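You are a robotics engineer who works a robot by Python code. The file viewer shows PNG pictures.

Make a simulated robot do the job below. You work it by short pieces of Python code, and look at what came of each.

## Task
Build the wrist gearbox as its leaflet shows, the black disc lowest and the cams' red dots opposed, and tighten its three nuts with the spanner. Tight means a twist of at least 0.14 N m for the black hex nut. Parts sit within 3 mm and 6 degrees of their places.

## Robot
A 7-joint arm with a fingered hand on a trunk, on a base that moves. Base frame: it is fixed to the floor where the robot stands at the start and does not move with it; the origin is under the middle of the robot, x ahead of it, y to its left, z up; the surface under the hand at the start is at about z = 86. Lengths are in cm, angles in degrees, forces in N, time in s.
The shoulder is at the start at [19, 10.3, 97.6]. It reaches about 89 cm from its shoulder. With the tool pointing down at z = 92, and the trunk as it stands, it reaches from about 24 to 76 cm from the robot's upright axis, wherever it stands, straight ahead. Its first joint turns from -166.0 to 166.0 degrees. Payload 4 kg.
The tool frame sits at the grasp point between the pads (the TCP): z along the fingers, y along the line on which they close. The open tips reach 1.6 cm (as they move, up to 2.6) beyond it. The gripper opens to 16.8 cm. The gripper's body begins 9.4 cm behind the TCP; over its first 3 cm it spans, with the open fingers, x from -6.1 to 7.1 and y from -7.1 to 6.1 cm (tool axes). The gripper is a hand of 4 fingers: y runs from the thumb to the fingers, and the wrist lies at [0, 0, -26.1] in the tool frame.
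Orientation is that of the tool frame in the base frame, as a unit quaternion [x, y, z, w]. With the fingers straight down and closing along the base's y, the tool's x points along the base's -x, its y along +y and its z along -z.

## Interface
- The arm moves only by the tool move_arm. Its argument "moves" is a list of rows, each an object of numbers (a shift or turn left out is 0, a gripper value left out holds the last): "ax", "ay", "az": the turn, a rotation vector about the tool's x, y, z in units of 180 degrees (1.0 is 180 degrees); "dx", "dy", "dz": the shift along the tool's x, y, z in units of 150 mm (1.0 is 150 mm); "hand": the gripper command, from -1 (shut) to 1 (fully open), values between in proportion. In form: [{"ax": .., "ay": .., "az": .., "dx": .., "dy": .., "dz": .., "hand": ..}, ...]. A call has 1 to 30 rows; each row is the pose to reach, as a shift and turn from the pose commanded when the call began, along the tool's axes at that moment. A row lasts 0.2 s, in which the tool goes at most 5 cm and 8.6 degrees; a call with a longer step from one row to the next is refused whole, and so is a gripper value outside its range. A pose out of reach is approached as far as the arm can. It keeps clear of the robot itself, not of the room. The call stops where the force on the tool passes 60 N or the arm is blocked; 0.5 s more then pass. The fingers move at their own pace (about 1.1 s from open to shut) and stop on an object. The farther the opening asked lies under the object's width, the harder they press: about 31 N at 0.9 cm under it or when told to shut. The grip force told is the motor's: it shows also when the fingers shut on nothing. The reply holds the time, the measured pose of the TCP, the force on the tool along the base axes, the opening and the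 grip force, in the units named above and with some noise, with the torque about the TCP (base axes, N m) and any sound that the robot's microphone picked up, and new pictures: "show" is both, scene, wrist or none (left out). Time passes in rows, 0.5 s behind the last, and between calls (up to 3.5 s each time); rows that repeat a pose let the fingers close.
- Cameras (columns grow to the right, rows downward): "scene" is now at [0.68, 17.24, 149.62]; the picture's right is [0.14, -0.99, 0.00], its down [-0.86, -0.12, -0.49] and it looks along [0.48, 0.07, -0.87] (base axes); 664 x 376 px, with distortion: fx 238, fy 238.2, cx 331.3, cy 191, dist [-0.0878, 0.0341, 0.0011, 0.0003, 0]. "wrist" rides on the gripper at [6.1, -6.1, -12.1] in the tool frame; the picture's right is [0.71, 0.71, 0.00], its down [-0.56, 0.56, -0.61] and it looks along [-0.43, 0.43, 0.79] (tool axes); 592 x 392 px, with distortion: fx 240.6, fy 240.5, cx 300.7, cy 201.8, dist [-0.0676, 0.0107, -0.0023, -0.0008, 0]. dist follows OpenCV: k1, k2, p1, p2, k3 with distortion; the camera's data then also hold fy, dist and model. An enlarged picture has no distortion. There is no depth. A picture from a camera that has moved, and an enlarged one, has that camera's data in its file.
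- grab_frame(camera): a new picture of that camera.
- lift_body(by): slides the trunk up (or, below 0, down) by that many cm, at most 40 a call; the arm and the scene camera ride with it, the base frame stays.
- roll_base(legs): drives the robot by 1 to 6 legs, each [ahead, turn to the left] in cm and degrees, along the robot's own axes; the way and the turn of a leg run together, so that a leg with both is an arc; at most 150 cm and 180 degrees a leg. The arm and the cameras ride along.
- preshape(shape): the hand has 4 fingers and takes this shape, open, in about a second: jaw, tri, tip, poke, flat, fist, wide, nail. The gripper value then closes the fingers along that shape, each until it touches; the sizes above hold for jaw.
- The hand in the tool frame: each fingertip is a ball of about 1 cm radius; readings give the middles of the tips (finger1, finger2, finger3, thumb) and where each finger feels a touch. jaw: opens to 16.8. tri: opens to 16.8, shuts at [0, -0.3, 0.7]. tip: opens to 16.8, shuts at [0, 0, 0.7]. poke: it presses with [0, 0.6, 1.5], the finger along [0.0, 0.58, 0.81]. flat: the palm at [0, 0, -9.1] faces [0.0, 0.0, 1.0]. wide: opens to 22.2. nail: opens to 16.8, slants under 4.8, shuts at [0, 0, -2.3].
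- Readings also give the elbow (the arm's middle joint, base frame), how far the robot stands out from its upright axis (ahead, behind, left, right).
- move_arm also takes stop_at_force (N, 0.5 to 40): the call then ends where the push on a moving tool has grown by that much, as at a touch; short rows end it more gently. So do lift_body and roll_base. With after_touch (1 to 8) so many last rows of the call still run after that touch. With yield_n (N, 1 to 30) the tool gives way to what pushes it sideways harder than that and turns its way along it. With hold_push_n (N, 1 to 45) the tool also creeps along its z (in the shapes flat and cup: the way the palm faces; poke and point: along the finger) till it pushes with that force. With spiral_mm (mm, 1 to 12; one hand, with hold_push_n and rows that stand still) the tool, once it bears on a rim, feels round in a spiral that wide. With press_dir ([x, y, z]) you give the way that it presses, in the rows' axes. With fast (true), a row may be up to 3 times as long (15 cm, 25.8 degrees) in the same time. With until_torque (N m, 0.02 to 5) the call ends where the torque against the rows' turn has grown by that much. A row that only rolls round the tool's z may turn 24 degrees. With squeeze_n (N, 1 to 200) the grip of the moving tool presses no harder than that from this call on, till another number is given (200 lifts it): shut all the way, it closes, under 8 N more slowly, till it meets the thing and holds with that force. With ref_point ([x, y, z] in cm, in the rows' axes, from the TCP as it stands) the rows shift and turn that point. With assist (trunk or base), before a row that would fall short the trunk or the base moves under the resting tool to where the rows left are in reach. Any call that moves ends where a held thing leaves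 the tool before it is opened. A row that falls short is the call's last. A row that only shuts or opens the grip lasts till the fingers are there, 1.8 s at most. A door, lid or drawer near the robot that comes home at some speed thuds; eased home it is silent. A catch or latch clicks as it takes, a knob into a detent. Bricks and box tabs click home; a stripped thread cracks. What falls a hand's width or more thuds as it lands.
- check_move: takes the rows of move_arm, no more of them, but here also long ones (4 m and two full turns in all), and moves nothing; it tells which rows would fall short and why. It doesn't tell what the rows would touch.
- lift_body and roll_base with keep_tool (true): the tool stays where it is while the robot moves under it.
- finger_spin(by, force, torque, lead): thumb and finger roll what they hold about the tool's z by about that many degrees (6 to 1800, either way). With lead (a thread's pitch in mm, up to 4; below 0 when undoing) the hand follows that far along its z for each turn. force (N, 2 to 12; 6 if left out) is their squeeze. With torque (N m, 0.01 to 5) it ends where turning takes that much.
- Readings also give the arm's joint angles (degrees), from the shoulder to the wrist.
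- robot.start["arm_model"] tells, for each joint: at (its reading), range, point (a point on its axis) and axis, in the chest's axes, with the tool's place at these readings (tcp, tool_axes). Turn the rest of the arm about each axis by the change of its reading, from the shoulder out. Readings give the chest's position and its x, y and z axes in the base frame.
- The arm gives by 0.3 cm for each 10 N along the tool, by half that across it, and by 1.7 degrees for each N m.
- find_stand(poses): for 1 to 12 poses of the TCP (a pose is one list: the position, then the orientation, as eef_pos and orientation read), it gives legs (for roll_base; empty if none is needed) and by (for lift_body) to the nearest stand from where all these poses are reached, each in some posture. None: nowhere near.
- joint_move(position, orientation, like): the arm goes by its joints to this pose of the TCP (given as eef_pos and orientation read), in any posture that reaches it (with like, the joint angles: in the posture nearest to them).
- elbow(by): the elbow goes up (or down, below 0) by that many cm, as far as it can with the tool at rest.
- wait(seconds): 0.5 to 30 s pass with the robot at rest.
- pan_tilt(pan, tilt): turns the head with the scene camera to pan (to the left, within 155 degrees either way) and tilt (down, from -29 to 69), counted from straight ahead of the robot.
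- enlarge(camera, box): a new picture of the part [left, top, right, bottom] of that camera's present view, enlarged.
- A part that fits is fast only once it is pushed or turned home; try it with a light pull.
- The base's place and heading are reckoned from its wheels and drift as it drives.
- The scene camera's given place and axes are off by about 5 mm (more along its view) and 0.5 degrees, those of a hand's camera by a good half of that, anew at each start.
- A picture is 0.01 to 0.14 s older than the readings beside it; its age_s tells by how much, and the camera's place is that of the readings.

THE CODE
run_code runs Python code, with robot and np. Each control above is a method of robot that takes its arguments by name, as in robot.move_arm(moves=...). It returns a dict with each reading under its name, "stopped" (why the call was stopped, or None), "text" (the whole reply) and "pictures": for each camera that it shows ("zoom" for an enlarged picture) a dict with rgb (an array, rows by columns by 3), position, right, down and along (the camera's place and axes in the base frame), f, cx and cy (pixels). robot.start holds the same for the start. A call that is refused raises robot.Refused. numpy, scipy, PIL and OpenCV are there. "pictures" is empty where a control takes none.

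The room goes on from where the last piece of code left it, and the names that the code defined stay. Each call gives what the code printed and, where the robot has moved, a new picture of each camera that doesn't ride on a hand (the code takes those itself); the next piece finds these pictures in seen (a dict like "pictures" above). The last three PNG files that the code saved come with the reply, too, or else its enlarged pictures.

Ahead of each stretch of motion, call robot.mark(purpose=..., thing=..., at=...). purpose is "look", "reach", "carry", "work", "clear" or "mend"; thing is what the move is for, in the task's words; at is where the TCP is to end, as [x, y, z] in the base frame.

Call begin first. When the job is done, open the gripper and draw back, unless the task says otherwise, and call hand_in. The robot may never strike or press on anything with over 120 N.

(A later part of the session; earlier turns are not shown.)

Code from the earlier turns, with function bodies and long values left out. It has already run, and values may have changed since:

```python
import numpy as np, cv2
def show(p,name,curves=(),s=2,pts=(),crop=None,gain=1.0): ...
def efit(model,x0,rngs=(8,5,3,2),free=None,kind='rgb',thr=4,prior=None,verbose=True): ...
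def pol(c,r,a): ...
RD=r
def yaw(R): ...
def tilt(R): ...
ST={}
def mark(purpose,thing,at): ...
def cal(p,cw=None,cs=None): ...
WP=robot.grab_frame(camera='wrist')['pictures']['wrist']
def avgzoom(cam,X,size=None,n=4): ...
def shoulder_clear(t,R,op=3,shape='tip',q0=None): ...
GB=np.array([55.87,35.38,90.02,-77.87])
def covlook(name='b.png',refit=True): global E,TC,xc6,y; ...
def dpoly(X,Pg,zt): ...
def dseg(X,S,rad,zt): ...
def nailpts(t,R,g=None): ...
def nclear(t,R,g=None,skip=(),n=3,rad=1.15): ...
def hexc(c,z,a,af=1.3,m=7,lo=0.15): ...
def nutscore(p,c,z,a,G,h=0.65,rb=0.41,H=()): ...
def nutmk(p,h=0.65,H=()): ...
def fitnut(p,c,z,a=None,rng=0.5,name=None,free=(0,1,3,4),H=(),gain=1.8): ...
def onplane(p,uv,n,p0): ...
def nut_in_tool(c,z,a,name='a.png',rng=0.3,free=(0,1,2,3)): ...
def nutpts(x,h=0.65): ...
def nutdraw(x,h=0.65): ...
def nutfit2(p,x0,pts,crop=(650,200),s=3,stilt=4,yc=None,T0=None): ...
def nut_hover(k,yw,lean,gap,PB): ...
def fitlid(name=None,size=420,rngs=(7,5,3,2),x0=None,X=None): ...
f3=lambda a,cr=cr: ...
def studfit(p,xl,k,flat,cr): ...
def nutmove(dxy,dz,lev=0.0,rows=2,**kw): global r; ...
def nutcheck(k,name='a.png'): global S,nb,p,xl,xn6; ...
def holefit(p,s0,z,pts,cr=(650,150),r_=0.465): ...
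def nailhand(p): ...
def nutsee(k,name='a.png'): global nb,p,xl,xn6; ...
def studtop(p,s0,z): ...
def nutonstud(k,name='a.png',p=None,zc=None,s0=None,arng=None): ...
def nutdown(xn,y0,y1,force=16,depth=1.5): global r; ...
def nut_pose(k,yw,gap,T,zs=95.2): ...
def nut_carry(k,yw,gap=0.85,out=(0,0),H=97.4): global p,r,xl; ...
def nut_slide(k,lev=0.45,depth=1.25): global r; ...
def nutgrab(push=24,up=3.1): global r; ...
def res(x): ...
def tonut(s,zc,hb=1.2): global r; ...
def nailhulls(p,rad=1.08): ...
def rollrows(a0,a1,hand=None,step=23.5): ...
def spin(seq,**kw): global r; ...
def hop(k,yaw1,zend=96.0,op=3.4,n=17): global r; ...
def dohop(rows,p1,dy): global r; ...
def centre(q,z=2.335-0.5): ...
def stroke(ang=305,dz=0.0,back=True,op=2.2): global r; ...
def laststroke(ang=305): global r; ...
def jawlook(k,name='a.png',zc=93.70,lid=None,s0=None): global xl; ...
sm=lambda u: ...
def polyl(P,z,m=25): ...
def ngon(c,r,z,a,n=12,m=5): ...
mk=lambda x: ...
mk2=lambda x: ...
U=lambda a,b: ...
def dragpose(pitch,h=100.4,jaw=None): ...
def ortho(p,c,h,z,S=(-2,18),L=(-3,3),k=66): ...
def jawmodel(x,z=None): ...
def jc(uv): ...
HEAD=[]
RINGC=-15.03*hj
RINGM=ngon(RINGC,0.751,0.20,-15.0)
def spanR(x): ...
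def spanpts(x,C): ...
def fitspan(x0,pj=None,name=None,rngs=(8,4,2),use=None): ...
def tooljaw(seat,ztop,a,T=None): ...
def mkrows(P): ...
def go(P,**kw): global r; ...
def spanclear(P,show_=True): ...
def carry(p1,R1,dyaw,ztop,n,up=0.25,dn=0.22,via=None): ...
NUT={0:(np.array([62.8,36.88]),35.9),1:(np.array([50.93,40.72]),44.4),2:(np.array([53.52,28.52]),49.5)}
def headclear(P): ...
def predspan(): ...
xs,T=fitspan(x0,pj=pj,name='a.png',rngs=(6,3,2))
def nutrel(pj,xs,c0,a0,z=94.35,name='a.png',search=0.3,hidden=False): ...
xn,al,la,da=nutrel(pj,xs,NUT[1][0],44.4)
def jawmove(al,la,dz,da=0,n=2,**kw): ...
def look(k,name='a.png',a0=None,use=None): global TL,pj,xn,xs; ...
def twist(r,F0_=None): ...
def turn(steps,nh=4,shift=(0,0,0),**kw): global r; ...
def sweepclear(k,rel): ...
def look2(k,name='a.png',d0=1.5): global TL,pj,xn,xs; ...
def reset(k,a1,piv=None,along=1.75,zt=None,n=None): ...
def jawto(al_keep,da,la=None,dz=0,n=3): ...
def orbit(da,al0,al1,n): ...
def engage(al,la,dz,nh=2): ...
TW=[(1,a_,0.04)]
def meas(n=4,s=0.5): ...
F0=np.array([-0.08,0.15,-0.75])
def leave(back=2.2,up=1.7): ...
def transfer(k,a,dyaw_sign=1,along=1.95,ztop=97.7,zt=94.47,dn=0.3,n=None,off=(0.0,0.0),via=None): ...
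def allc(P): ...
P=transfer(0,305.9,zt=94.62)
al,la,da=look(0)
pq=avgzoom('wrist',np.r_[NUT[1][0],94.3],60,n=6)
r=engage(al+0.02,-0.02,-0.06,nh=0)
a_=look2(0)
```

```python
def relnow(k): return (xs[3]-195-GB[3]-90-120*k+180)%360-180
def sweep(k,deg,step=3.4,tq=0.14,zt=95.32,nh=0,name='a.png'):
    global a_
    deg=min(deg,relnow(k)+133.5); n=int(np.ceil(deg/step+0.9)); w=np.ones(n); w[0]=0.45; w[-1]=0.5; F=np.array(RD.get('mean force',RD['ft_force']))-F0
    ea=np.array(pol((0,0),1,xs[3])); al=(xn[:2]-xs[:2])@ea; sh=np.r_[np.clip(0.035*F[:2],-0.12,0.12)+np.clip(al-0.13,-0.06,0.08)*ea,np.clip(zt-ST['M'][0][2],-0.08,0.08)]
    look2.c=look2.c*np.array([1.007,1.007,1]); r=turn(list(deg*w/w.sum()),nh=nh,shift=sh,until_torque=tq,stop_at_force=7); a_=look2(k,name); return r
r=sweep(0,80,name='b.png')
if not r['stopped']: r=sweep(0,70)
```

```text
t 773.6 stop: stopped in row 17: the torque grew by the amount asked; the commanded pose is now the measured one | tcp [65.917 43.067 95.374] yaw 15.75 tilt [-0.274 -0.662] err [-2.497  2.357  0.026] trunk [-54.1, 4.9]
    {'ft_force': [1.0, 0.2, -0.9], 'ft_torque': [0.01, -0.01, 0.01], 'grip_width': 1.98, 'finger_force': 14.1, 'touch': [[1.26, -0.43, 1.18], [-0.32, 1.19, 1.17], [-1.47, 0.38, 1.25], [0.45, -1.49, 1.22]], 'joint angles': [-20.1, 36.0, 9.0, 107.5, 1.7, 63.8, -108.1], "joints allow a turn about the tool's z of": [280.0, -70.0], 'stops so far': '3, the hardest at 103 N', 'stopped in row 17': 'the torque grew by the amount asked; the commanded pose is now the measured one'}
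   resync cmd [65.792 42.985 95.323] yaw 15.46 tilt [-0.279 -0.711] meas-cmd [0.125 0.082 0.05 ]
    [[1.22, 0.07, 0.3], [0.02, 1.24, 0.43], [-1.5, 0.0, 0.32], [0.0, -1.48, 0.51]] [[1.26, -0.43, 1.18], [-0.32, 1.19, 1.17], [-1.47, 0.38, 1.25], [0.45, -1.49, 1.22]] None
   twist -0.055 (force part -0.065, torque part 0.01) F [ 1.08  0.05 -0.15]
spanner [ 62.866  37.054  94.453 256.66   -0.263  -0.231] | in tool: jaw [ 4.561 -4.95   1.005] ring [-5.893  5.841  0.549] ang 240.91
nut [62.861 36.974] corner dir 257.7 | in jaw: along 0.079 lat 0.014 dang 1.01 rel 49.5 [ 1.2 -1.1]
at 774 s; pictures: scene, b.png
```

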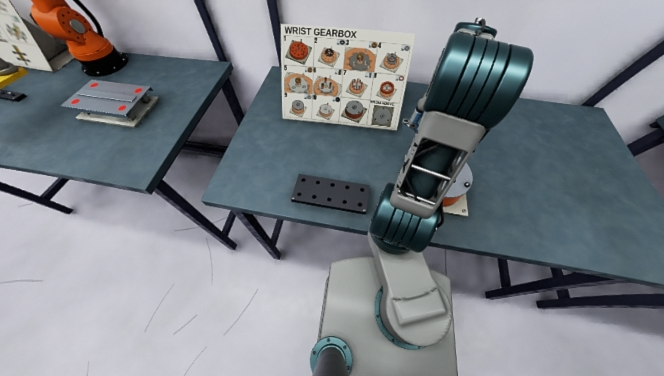

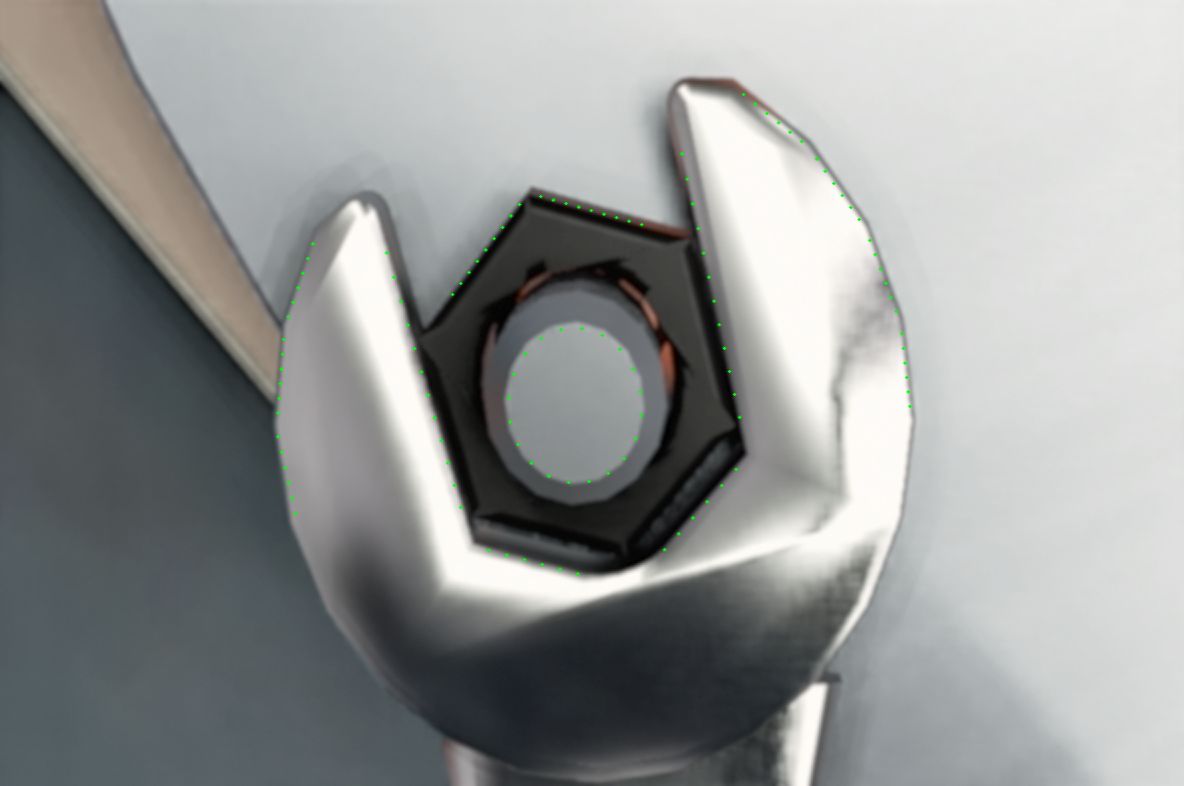

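```python
r=sweep(0,66,step=2.4)
```

```text
t 779.7 stop: None | tcp [69.727 36.62  95.342] yaw -50.60 tilt [-0.748 -0.179] err [0.138 0.055 0.072] trunk [-54.1, 4.9]
    {'ft_force': [1.2, 0.4, -1.5], 'ft_torque': [-0.01, -0.03, -0.02], 'grip_width': 1.93, 'finger_force': 14.0, 'touch': [[1.07, -0.32, 0.86], [-0.28, 1.02, 0.78], [-1.33, 0.25, 0.88], [0.35, -1.45, 1.06]], 'joint angles': [-17.6, 42.6, 17.8, 95.7, 0.7, 67.3, -50.2], "joints allow a turn about the tool's z of": [220.0, -130.0], 'stops so far': '3, the hardest at 103 N'}
    [[0.96, 0.03, 0.29], [-0.09, 0.95, 0.17], [-1.18, -0.05, 0.11], [-0.03, -1.29, 0.28]] [[1.07, -0.32, 0.86], [-0.28, 1.02, 0.78], [-1.33, 0.25, 0.88], [0.35, -1.45, 1.06]] None
   twist 0.002 (force part 0.022, torque part -0.02) F [ 1.28  0.25 -0.75]
spanner [ 62.949  37.023  94.607 190.339   0.545  -0.117] | in tool: jaw [ 4.609 -4.972  0.822] ring [-5.843  5.827  0.573] ang 240.94
nut [62.942 36.904] corner dir 192.9 | in jaw: along 0.029 lat 0.116 dang 2.51 rel -16.8 [ 0.4 -2.1]
at 780 s; pictures: scene, a.png
```

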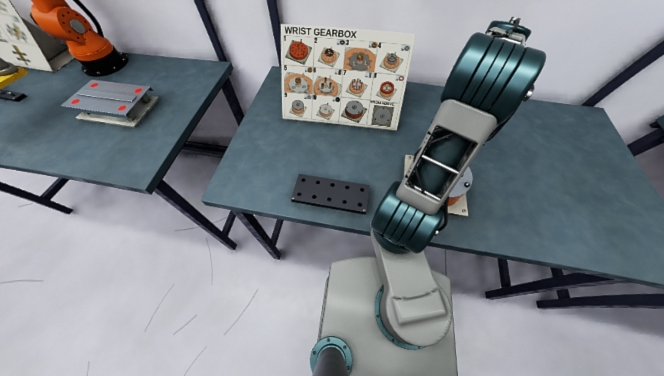

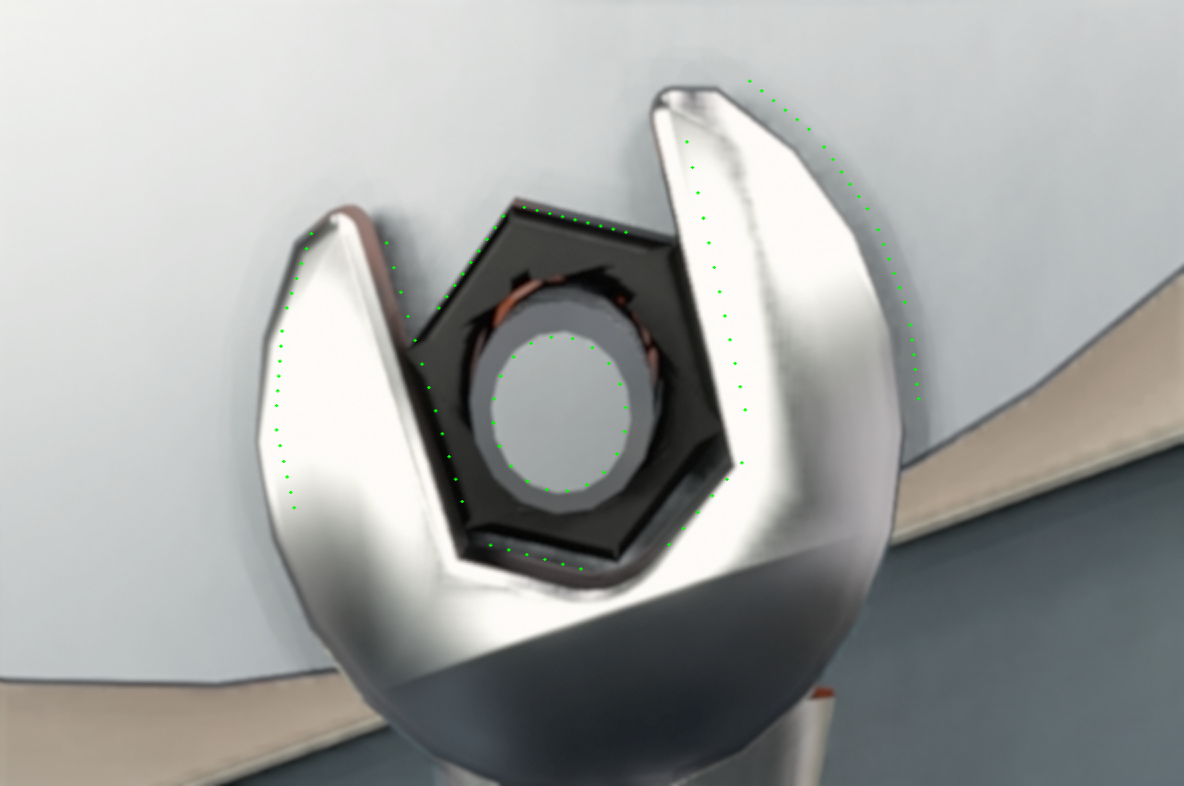

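```python
def fitspan2(x0,name='a.png',use=None,rp=3.0):
    pj=avgzoom('wrist',np.array(x0[:3]),110,n=5); pr=avgzoom('wrist',spanpts(x0,np.r_[RINGC,0.2]),98,n=5); use=use or [4,5,6,7,8,9,10,2,3,1]
    mk=lambda x:[(pj,spanpts(x,HEAD[i]),False) for i in use]+[(pr,spanpts(x,C),False) for C in RINGM]
    return pj,pr,mk
x0=predspan(); pj,pr,mk=fitspan2(x0); show(pr,'b.png',[spanpts(x0,C) for C in RINGM]); show(cal(WP),'c.png'); show(pj,'a.png',[spanpts(x0,C) for C in HEAD])
print(x0)
```

```text
[ 62.978  37.027  94.438 190.148  -0.013  -0.049]
at 780 s; pictures: b.png, c.png, a.png
```

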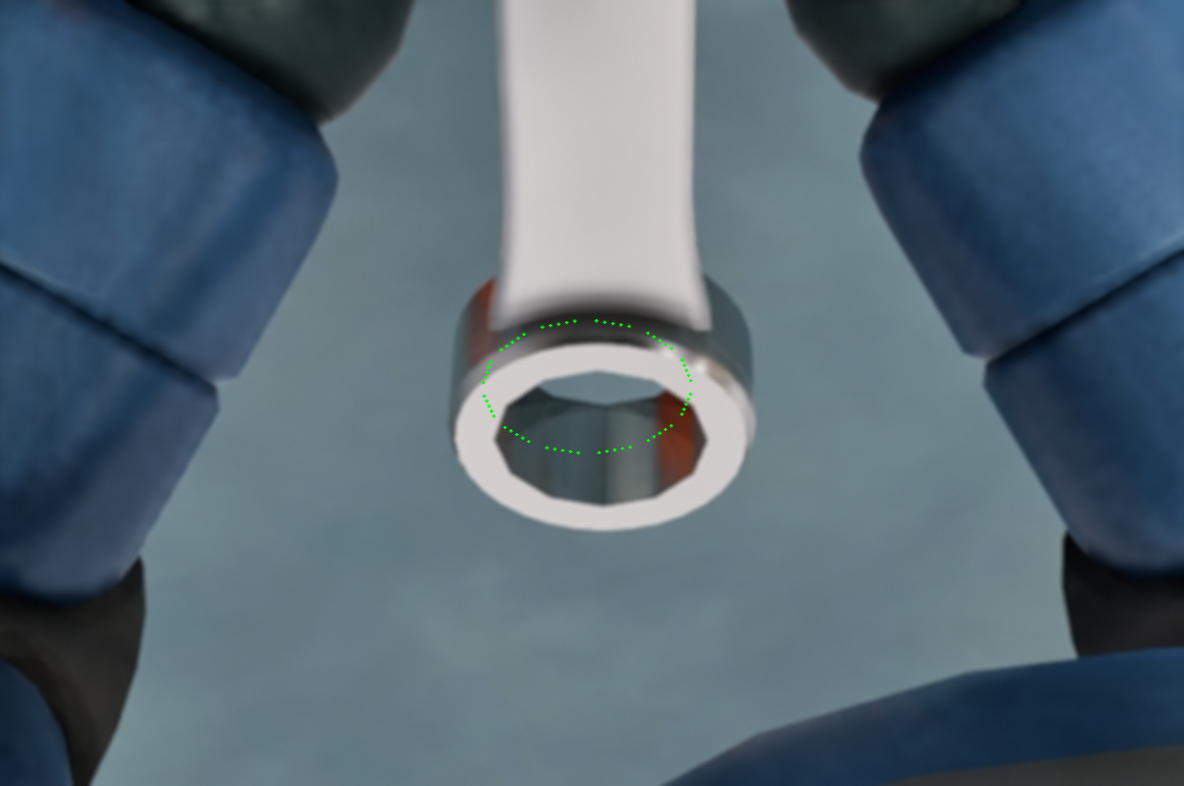

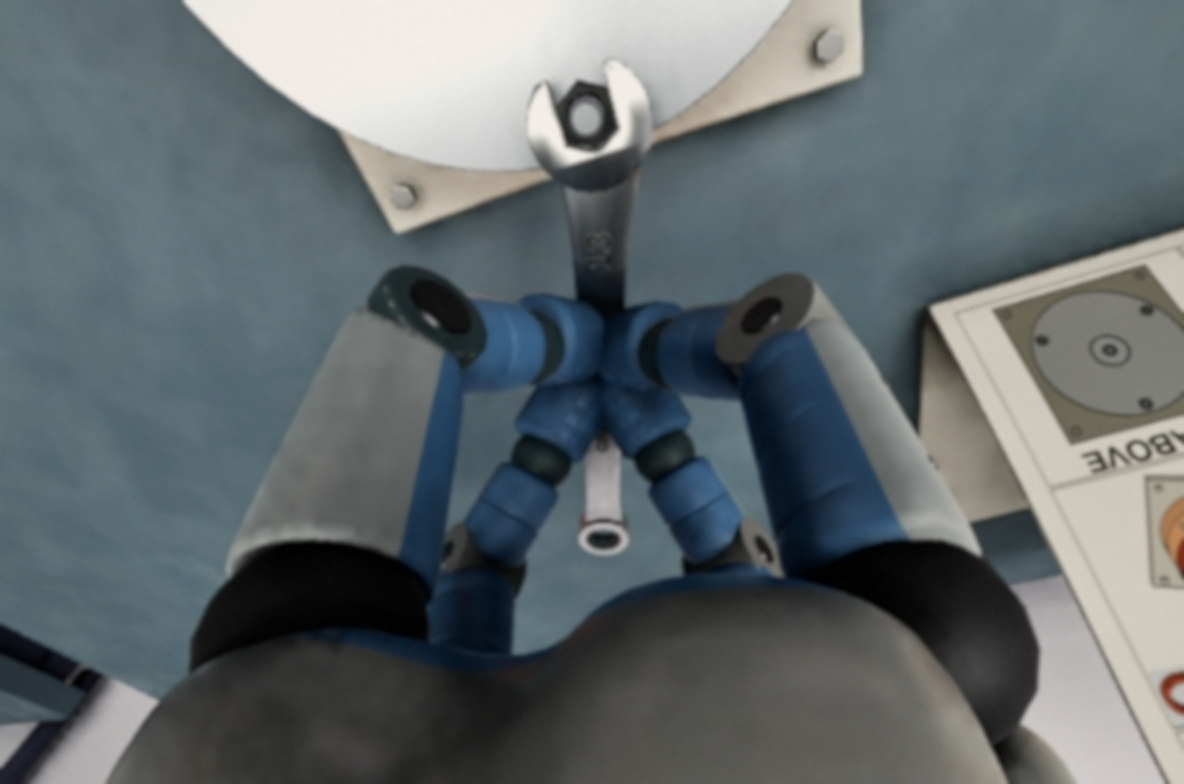

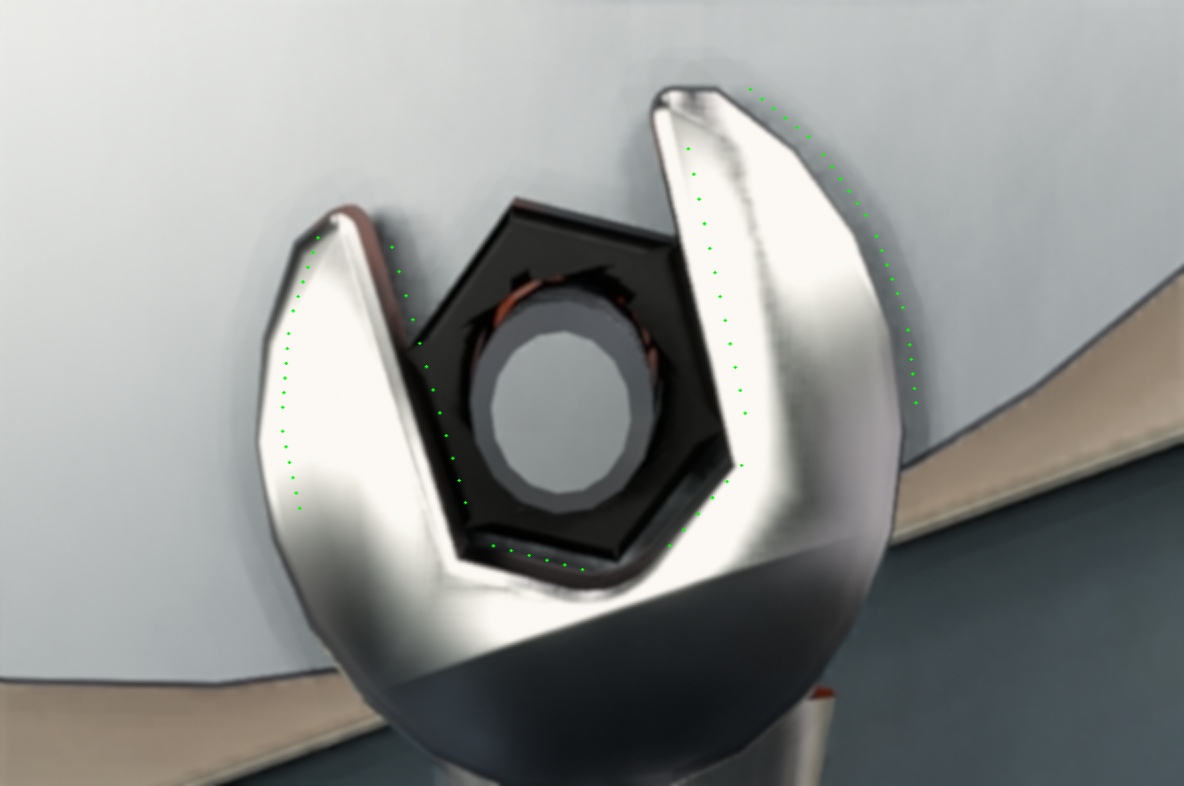

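```python
x1=x0+np.array([0.03,-0.1,0.25,1.0,-0.8,0]); 
x=efit(mk,x1,rngs=(10,6,4,2,2),prior=lambda x:np.r_[x[5]/4.0]); print(x)
t,R=ST['M']; print('jaw',R.inv().apply(x[:3]-t),'ring',R.inv().apply(spanpts(x,np.r_[RINGC,0.2])-t),(x[3]-yaw(R))%360)
A=show(pj,'a.png',[spanpts(x,C) for C in HEAD]); show(pr,'b.png',[spanpts(x,C) for C in RINGM]+[spanpts(x,C-[0,0,0.95]) for C in RINGM[:0]])
pn=avgzoom('scene',np.array([63,37,94.3]),60,n=8); show(pn,'c.png',gain=1.5)
```

```text
fit n 124 med|r| 0.13 inl 0.89
[ 63.014  36.93   94.655 190.886  -0.761  -1.247]
jaw [ 4.496 -4.983  0.773] ring [-5.851  5.904  0.181] 241.48485092435786
at 780 s; pictures: a.png, b.png, c.png
```

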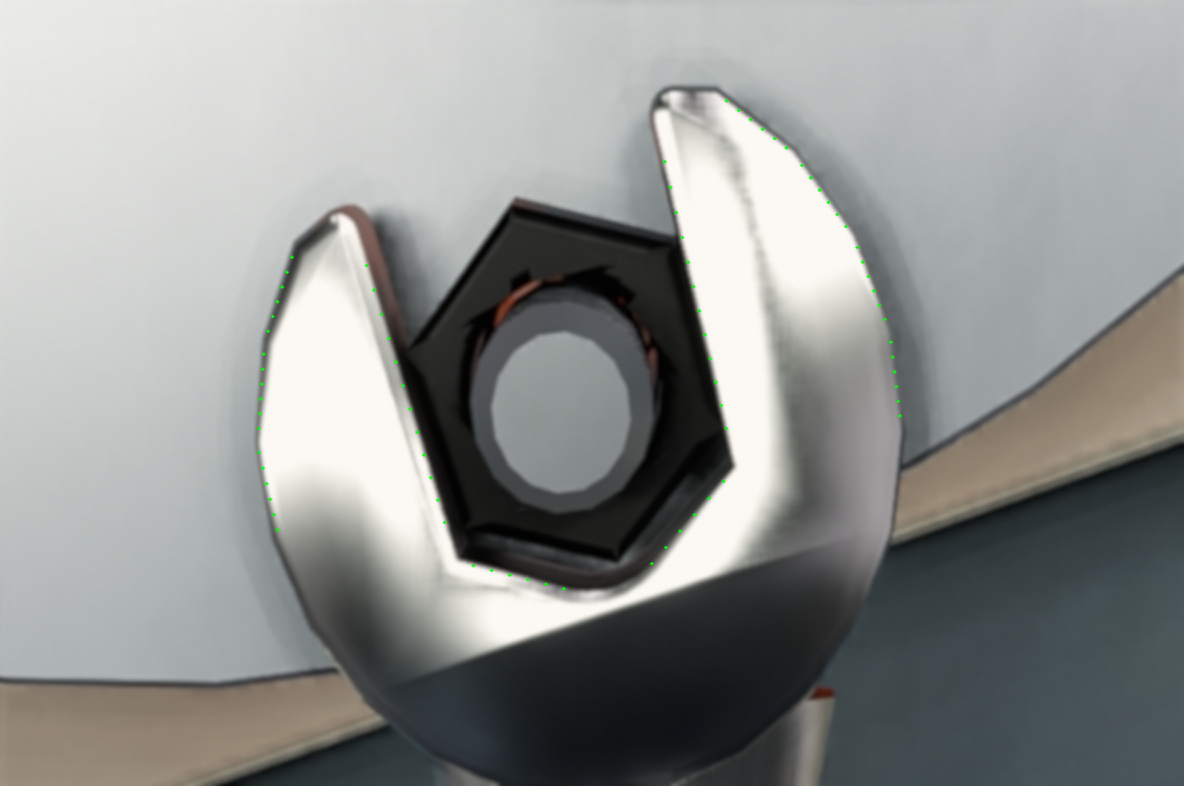

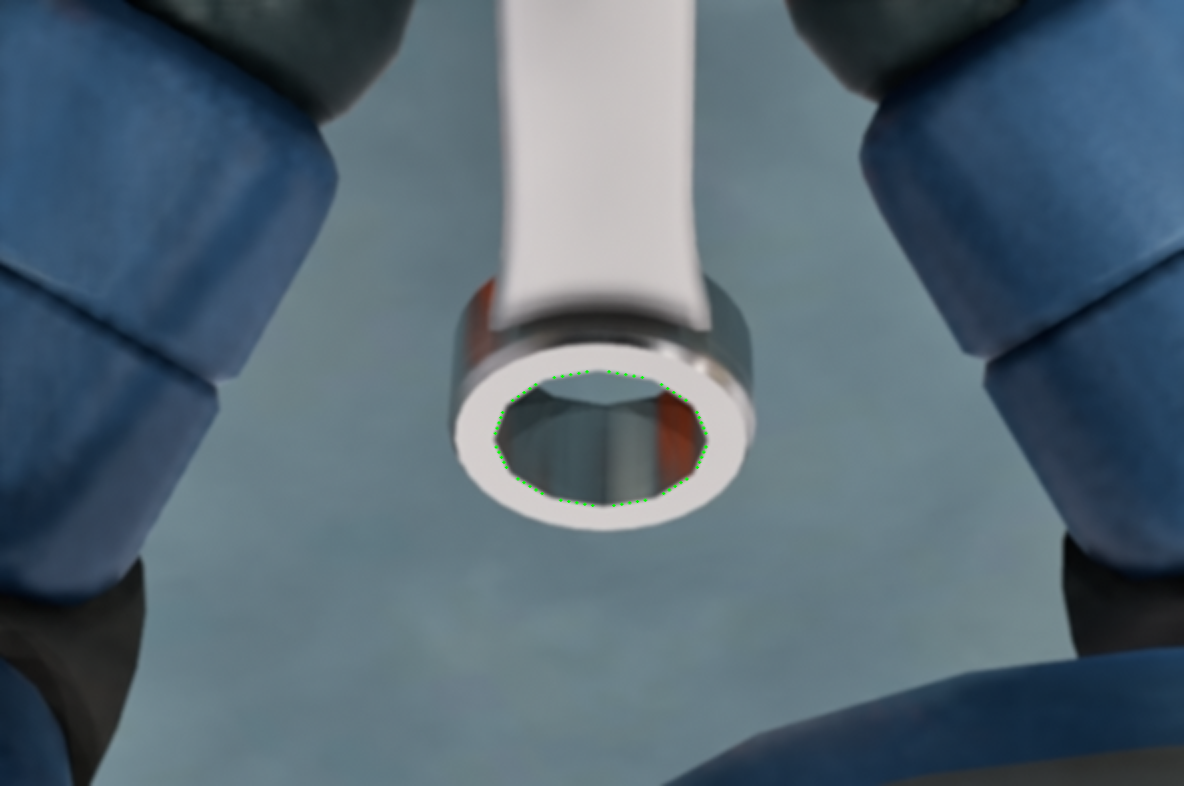

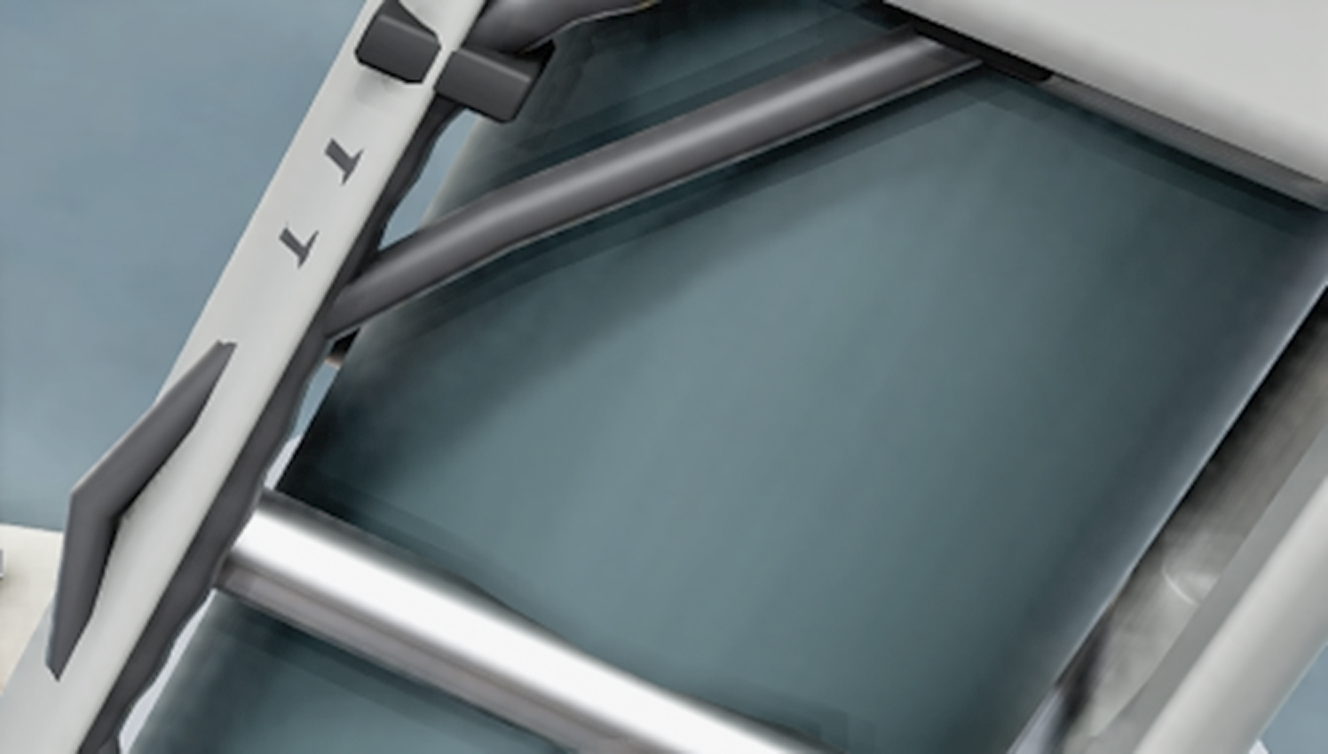

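```python
TS=(R.inv().apply(x[:3]-t),R.inv()*spanR(np.r_[x[:5],-0.5])); a_=look2(0,None)
look2.c=look2.c*np.array([1.007,1.007,1])
r=turn([1.0,2.0]+[2.6]*6+[2.0],nh=0,shift=(0.02,0.0,-0.2),until_torque=0.14,stop_at_force=6); a_=look2(0,'b.png')
if not r['stopped']: r=sweep(0,55,step=2.6,zt=95.13)
```

```text
spanner [ 63.012  36.928  94.655 190.889  -0.772  -1.242] | in tool: jaw [ 4.496 -4.985  0.773] ring [-5.851  5.902  0.179] ang 241.49
nut [62.946 36.911] corner dir 192.8 | in jaw: along 0.068 lat 0.005 dang 1.89 rel -16.2 [ 1.2 -1.7]
t 782.0 stop: None | tcp [69.254 34.237 95.183] yaw -71.23 tilt [-0.867  0.479] err [0.184 0.057 0.113] trunk [-54.1, 4.9]
    {'ft_force': [1.2, -0.5, 1.1], 'ft_torque': [0.04, 0.06, 0.05], 'grip_width': 1.93, 'finger_force': 14.0, 'touch': [[0.92, -0.18, 0.77], [-0.29, 1.01, 0.77], [-1.33, 0.27, 0.84], [0.28, -1.34, 0.85]], 'joint angles': [-17.1, 46.3, 17.9, 95.9, -0.7, 67.2, -32.3], "joints allow a turn about the tool's z of": [210.0, -150.0], 'stops so far': '3, the hardest at 103 N'}
    [[0.96, 0.03, 0.29], [-0.09, 0.95, 0.17], [-1.18, -0.05, 0.11], [-0.02, -1.14, 0.3]] [[0.92, -0.18, 0.77], [-0.29, 1.01, 0.77], [-1.33, 0.27, 0.84], [0.28, -1.34, 0.85]] None
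   twist 0.044 (force part -0.006, torque part 0.05) F [ 1.28 -0.65  1.85]
spanner [ 63.074  36.871  94.677 170.419   0.533  -1.352] | in tool: jaw [ 4.475 -4.999  0.622] ring [-5.842  5.929  0.303] ang 241.65
nut [62.999 36.894] corner dir 172.0 | in jaw: along 0.078 lat -0.010 dang 1.56 rel -36.7 [-0.  -0.7]
t 786.8 stop: stopped in row 18: the torque grew by the amount asked; the commanded pose is now the measured one | tcp [66.056 30.911 95.125] yaw -111.01 tilt [-0.666  0.627] err [1.755 0.789 0.108] trunk [-54.1, 4.9]
    {'ft_force': [1.6, -0.8, -0.4], 'ft_torque': [0.01, 0.05, 0.1], 'grip_width': 1.93, 'finger_force': 14.4, 'touch': [[1.05, -0.29, 0.73], [-0.31, 1.0, 0.79], [-1.23, 0.27, 1.01], [0.35, -1.4, 0.93]], 'joint angles': [-18.5, 54.5, 14.3, 101.0, -0.9, 65.6, 0.7], "joints allow a turn about the tool's z of": [170.0, -180.0], 'stops so far': '3, the hardest at 103 N', 'stopped in row 18': 'the torque grew by the amount asked; the commanded pose is now the measured one'}
   resync cmd [66.188 30.937 95.115] yaw -111.05 tilt [-0.554  0.582] meas-cmd [-0.132 -0.027  0.009]
    [[0.96, 0.03, 0.29], [-0.09, 0.95, 0.17], [-1.18, -0.05, 0.11], [-0.02, -1.14, 0.3]] [[1.05, -0.29, 0.73], [-0.31, 1.0, 0.79], [-1.23, 0.27, 1.01], [0.35, -1.4, 0.93]] None
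   twist 0.172 (force part 0.072, torque part 0.10) F [ 1.68 -0.95  0.35]
spanner [ 62.964  36.869  94.634 130.924   0.523  -0.551] | in tool: jaw [ 4.45  -5.015  0.592] ring [-5.813  5.964  0.305] ang 241.94
nut [62.912 36.937] corner dir 133.8 | in jaw: along 0.086 lat -0.006 dang 2.85 rel -76.2 [-0.5 -0.6]
at 787 s; pictures: scene, b.png, a.png
```

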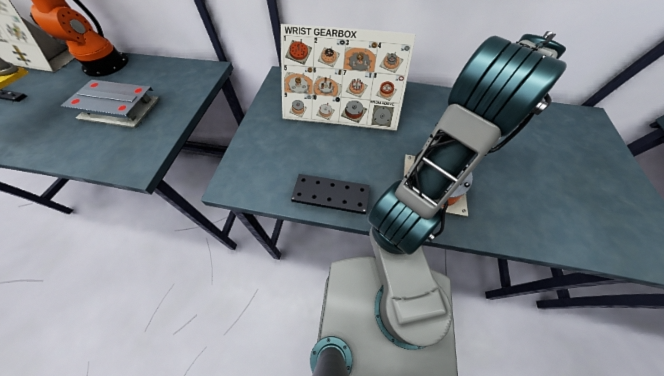

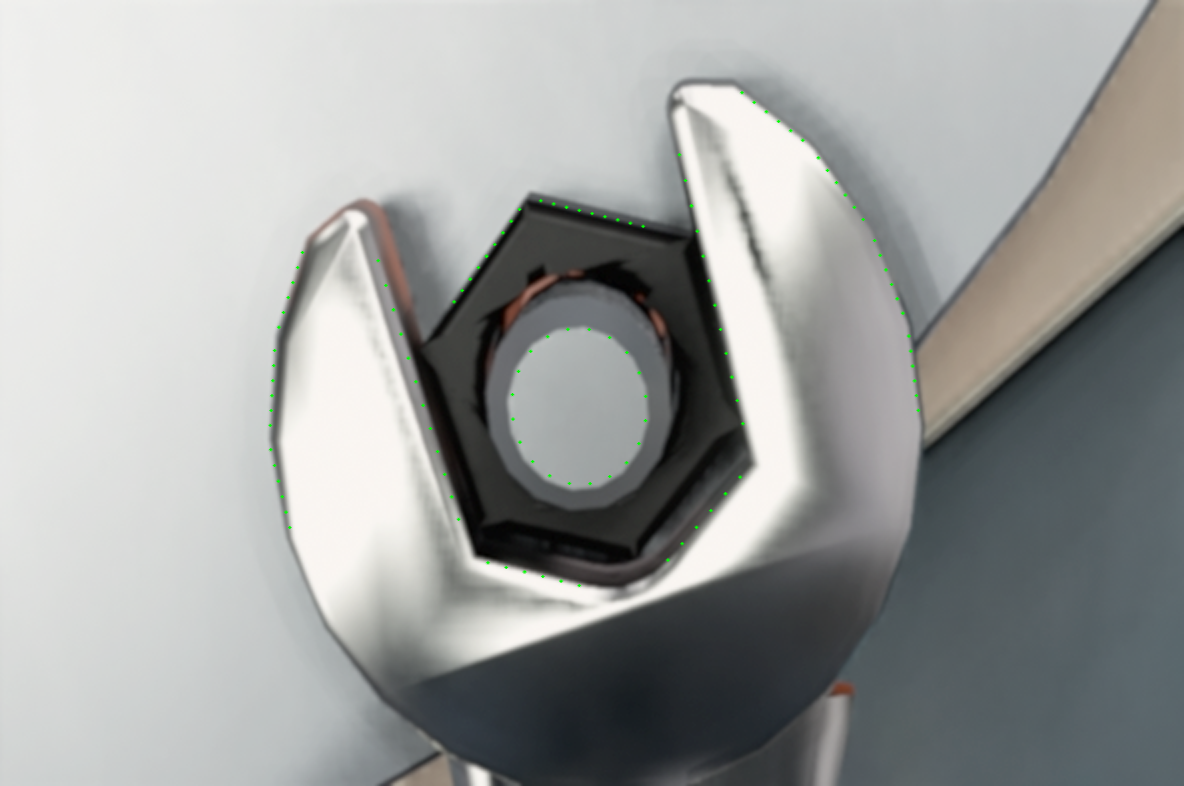

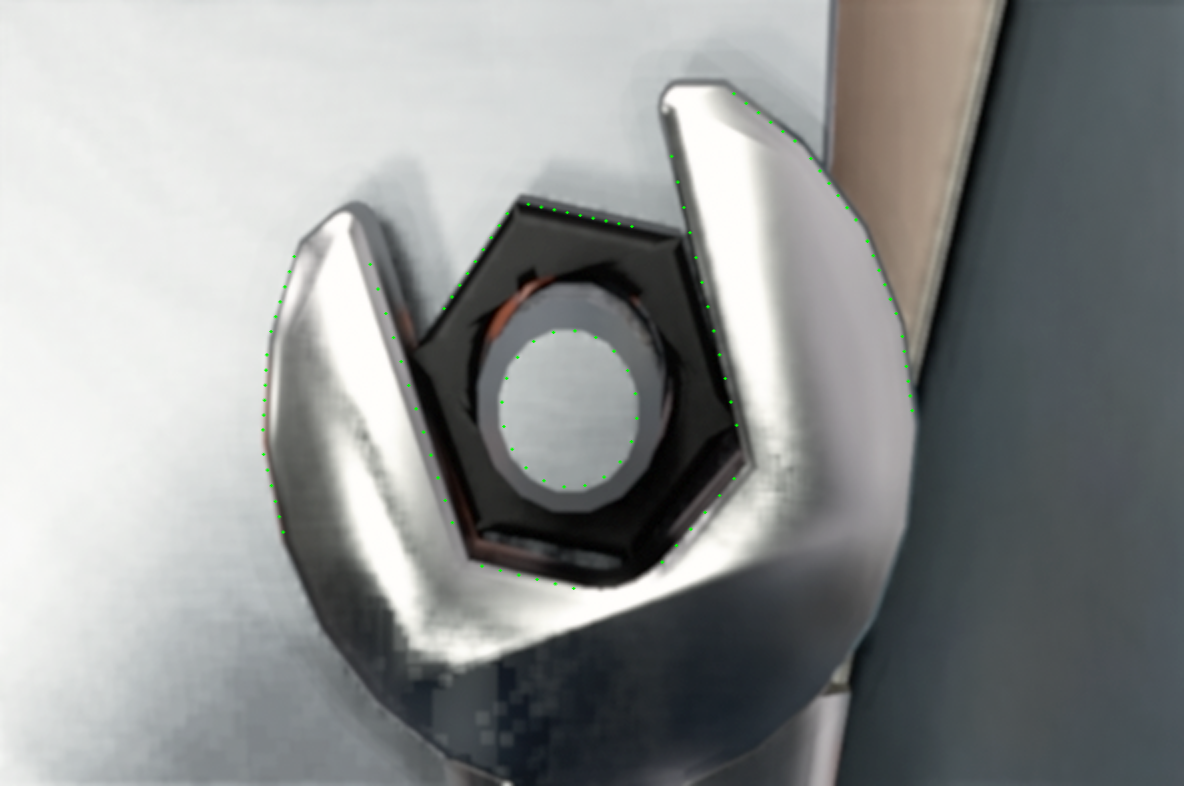

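```python
TS=TL
r=turn([0.6]+[1.0]*10+[0.4],nh=2,shift=(0.03,-0.02,-0.04),until_torque=0.25,stop_at_force=7)
m=meas(2); a_=look2(0); TW.append((0,a_,m))
```

```text
t 791.3 stop: None | tcp [64.962 30.379 95.178] yaw -121.58 tilt [-0.664  0.756] err [-0.048 -0.051  0.103] trunk [-54.1, 4.9]
    {'ft_force': [1.3, 0.6, -0.6], 'mean force': [1.29, 0.36, 0.07], 'ft_torque': [0.06, 0.04, 0.25], 'grip_width': 1.93, 'finger_force': 14.2, 'touch': [[1.01, -0.16, 0.76], [-0.28, 1.12, 0.9], [-1.29, 0.23, 0.92], [0.28, -1.39, 0.92]], 'joint angles': [-19.2, 56.8, 12.9, 102.8, -1.0, 65.2, 9.7], "joints allow a turn about the tool's z of": [160.0, -190.0], 'stops so far': '3, the hardest at 103 N'}
    [[0.96, 0.03, 0.29], [-0.09, 0.95, 0.17], [-1.18, -0.05, 0.11], [-0.02, -1.14, 0.3]] [[1.01, -0.16, 0.76], [-0.28, 1.12, 0.9], [-1.29, 0.23, 0.92], [0.28, -1.39, 0.92]] None
   twist 0.343 (force part 0.093 mean, torque part 0.25) F [1.37 0.21 0.82]
   t 791.8 F [1.52 0.87 1.15] tq [0.04, 0.0, 0.22] twist 0.336
   t 792.3 F [1.02 0.98 0.88] tq [0.07, 0.03, 0.18] twist 0.266
   mean twist 0.301 +- 0.035
spanner [ 62.977  36.792  94.695 120.71    0.605  -0.359] | in tool: jaw [ 4.422 -5.04   0.591] ring [-5.774  6.001  0.311] ang 242.29
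nut [62.94  36.845] corner dir 123.6 | in jaw: along 0.064 lat 0.005 dang 2.93 rel -86.4 [ 1.4 -1. ]
at 792 s; pictures: scene, a.png
```

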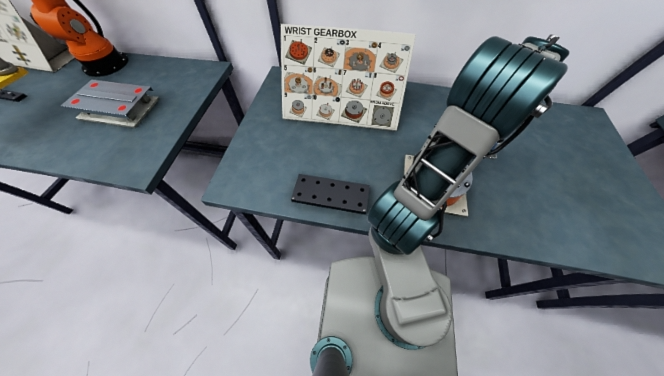

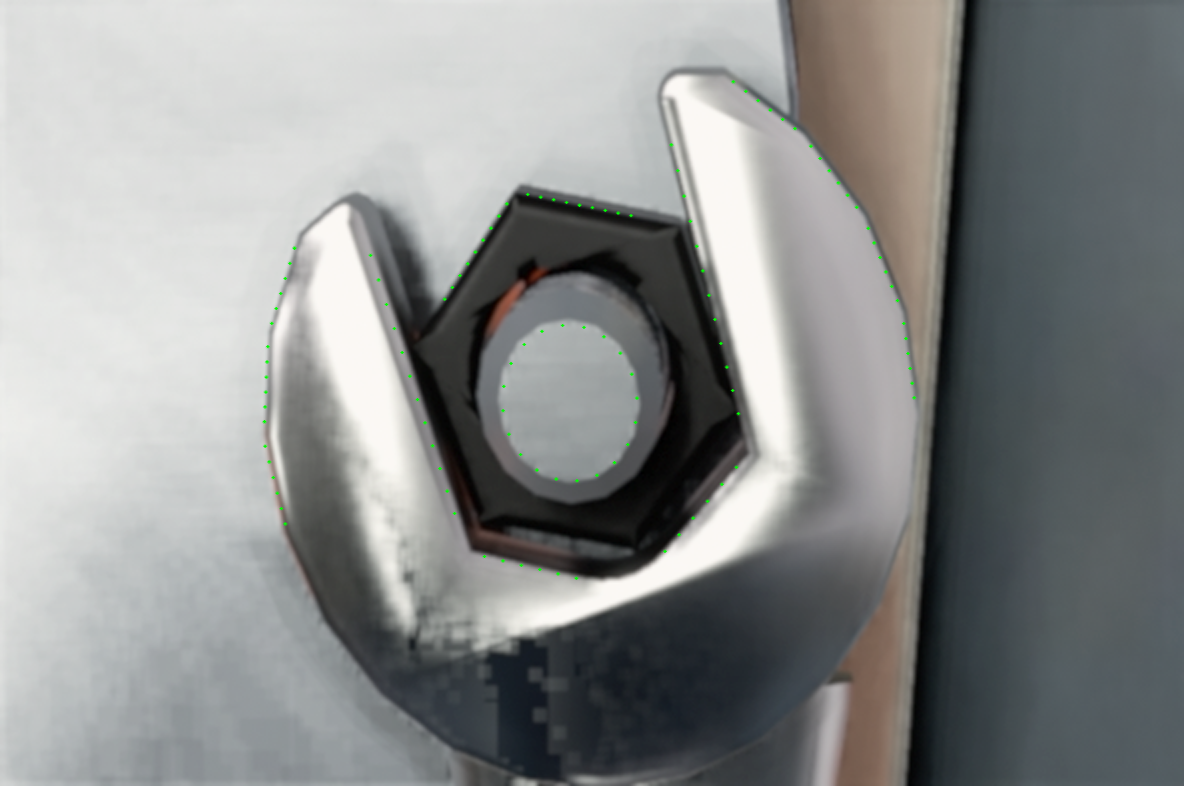

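```python
TS=(np.array([4.435,-5.03,0.62]),R.inv()*spanR(np.r_[xs[:5],-0.5])) if False else (np.array([4.435,-5.03,0.62]),TL[1])
def tooljaw(seat,ztop,a,T=None,pitch=-1.4):
    T=T or TS; R=spanR([0,0,0,a,pitch,0])*T[1].inv(); return np.r_[seat,ztop]-R.apply(T[0]),R
_leave=leave
def leave(back=2.8,up=1.6): return _leave(back,up)
P=transfer(2,199.5,zt=94.66,ztop=97.5,dn=0.36); print(len(P),P[-1][0],yaw(P[-1][1]),tilt(P[-1][1]),[round(float(q[0][2]),2) for q in P]); allc(P); print(robot.check_move(moves=mkrows(P))['text'])
for rel in(112,60,0,-60,-100,-120,-133):
    t_,R_=tooljaw(NUT[2][0],94.45,GB[3]+90+240+rel+195); print(rel,t_.round(1),sweepclear(2,rel),shoulder_clear(t_,R_,0.9,'jaw',q0=np.array([-20,55,0,120,0,62,np.clip(-70+(112-rel)*0.85,-170,150)])))
```

```text
15 [62.016 29.856 95.406] -42.80127050061689 [ 1.156 -0.705] [95.08, 95.38, 95.98, 96.68, 97.09, 97.5, 97.5, 97.5, 97.5, 97.5, 97.5, 97.19, 96.47, 95.74, 95.41]
{'sboss': (0.73, 10), 'hboss': (2.03, 14), 'leaf': (18.76, 3), 'sh': (31.33, 11), 'snut0': (0.39, 3), 'hnut0': (3.45, 14), 'snut1': (8.07, 8), 'hnut1': (9.33, 14), 'snut2': (0.42, 13), 'hnut2': (4.81, 14)}
every row is in reach
fingertips at the last pose, as now bent (base frame): [[61.3, 30.3, 95.2], [62.6, 30.4, 95.3], [62.8, 28.9, 95.3], [61.1, 28.8, 95.2]]
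112 [60.2 29.2 95.2] ({'boss': 1.5, 'sboss': 3.9, 'stud': 3.6, 'leaf': 23.3, 'sh': 33.2}, -43) (24.0, array([-16.,  57.,   1., 118.,   0.,  60., -73.]))
60 [58.1 23.7 95.2] ({'boss': 5.0, 'sboss': 5.3, 'stud': 8.0, 'leaf': 29.2, 'sh': 33.5}, -95) (23.1, array([-11.,  60.,   1., 118.,   2.,  61., -31.]))
0 [51.6 22.1 95.2] ({'boss': 8.2, 'sboss': 6.0, 'stud': 11.9, 'leaf': 32.1, 'sh': 32.5}, -155) (22.2, array([-10.,  68.,  -7., 126.,   3.,  61.,  19.]))
-60 [47.  27.  95.2] ({'boss': 5.1, 'sboss': 5.3, 'stud': 8.5, 'leaf': 31.9, 'sh': 24.9}, 145) (16.9, array([-15.,  76., -17., 136.,   1.,  63.,  78.]))
-100 [47.5 31.5 95.2] ({'boss': 2.8, 'sboss': 4.4, 'stud': 5.5, 'leaf': 30.0, 'sh': 17.3}, 105) (17.1, array([-21.,  76., -20., 138.,  -1.,  63., 127.]))
-120 [48.9 33.4 95.2] ({'boss': 1.6, 'sboss': 3.5, 'stud': 2.8, 'leaf': 28.9, 'sh': 17.5}, 85) (17.3, array([-24.,  74., -18., 136.,  -2.,  63., 152.]))
-133 [50.1 34.3 95.2] ({'boss': 0.7, 'sboss': 2.6, 'stud': 1.8, 'leaf': 27.2, 'sh': 19.3}, 72) (17.5, array([-25.,  72., -16., 135.,  -3.,  62., 169.]))
at 792 s; pictures: scene
```

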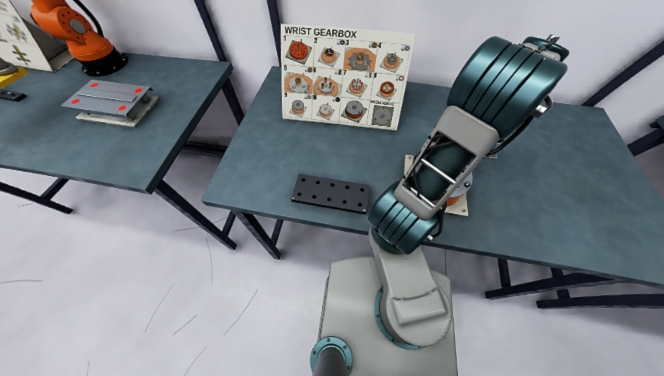

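```python
mark('carry','spanner',P[-1][0]); r=go(P)
x0=predspan(); xs,TL=fitspan(x0,rngs=(14,8,4,2)); TS=TL
look.k=None; al,la,da=look(2); show(cal(WP),'b.png'); show(fitspan.p[1],'c.png',[spanpts(xs,C) for C in RINGM])
```

```text
t 795.8 stop: None | tcp [61.891 29.73  95.466] yaw -42.91 tilt [ 0.91  -0.692] err [-0.125 -0.126  0.059] trunk [-54.1, 4.9]
    {'ft_force': [0.2, -0.5, -1.5], 'ft_torque': [0.01, 0.01, 0.01], 'grip_width': 1.89, 'finger_force': 14.2, 'touch': [[0.99, -0.38, 0.85], [-0.24, 0.93, 0.81], [-1.28, 0.3, 0.92], [0.26, -1.39, 0.89]], 'joint angles': [-12.3, 50.0, 2.1, 115.6, 0.6, 61.1, -70.5], "joints allow a turn about the tool's z of": [240.0, -110.0], 'stops so far': '3, the hardest at 103 N'}
    [[0.96, 0.03, 0.29], [-0.09, 0.95, 0.17], [-1.18, -0.05, 0.11], [-0.03, -1.26, 0.23]] [[0.99, -0.38, 0.85], [-0.24, 0.93, 0.81], [-1.28, 0.3, 0.92], [0.26, -1.39, 0.89]]
spanner [ 55.233  29.085  94.659 199.048  -1.814  -0.603] | in tool: jaw [ 4.452 -5.007  0.708] ring [-5.812  5.965  0.258] ang 241.96
spanner [ 55.235  29.085  94.656 199.044  -1.845  -0.615] | in tool: jaw [ 4.451 -5.006  0.712] ring [-5.814  5.965  0.253] ang 241.95
nut [53.698 28.628 94.35  49.552] flat dir 49.6 | in jaw: along 1.602 lat -0.070 dang 0.51 head underside over cover 0.41
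at 796 s; pictures: scene, a.png, b.png, c.png
```

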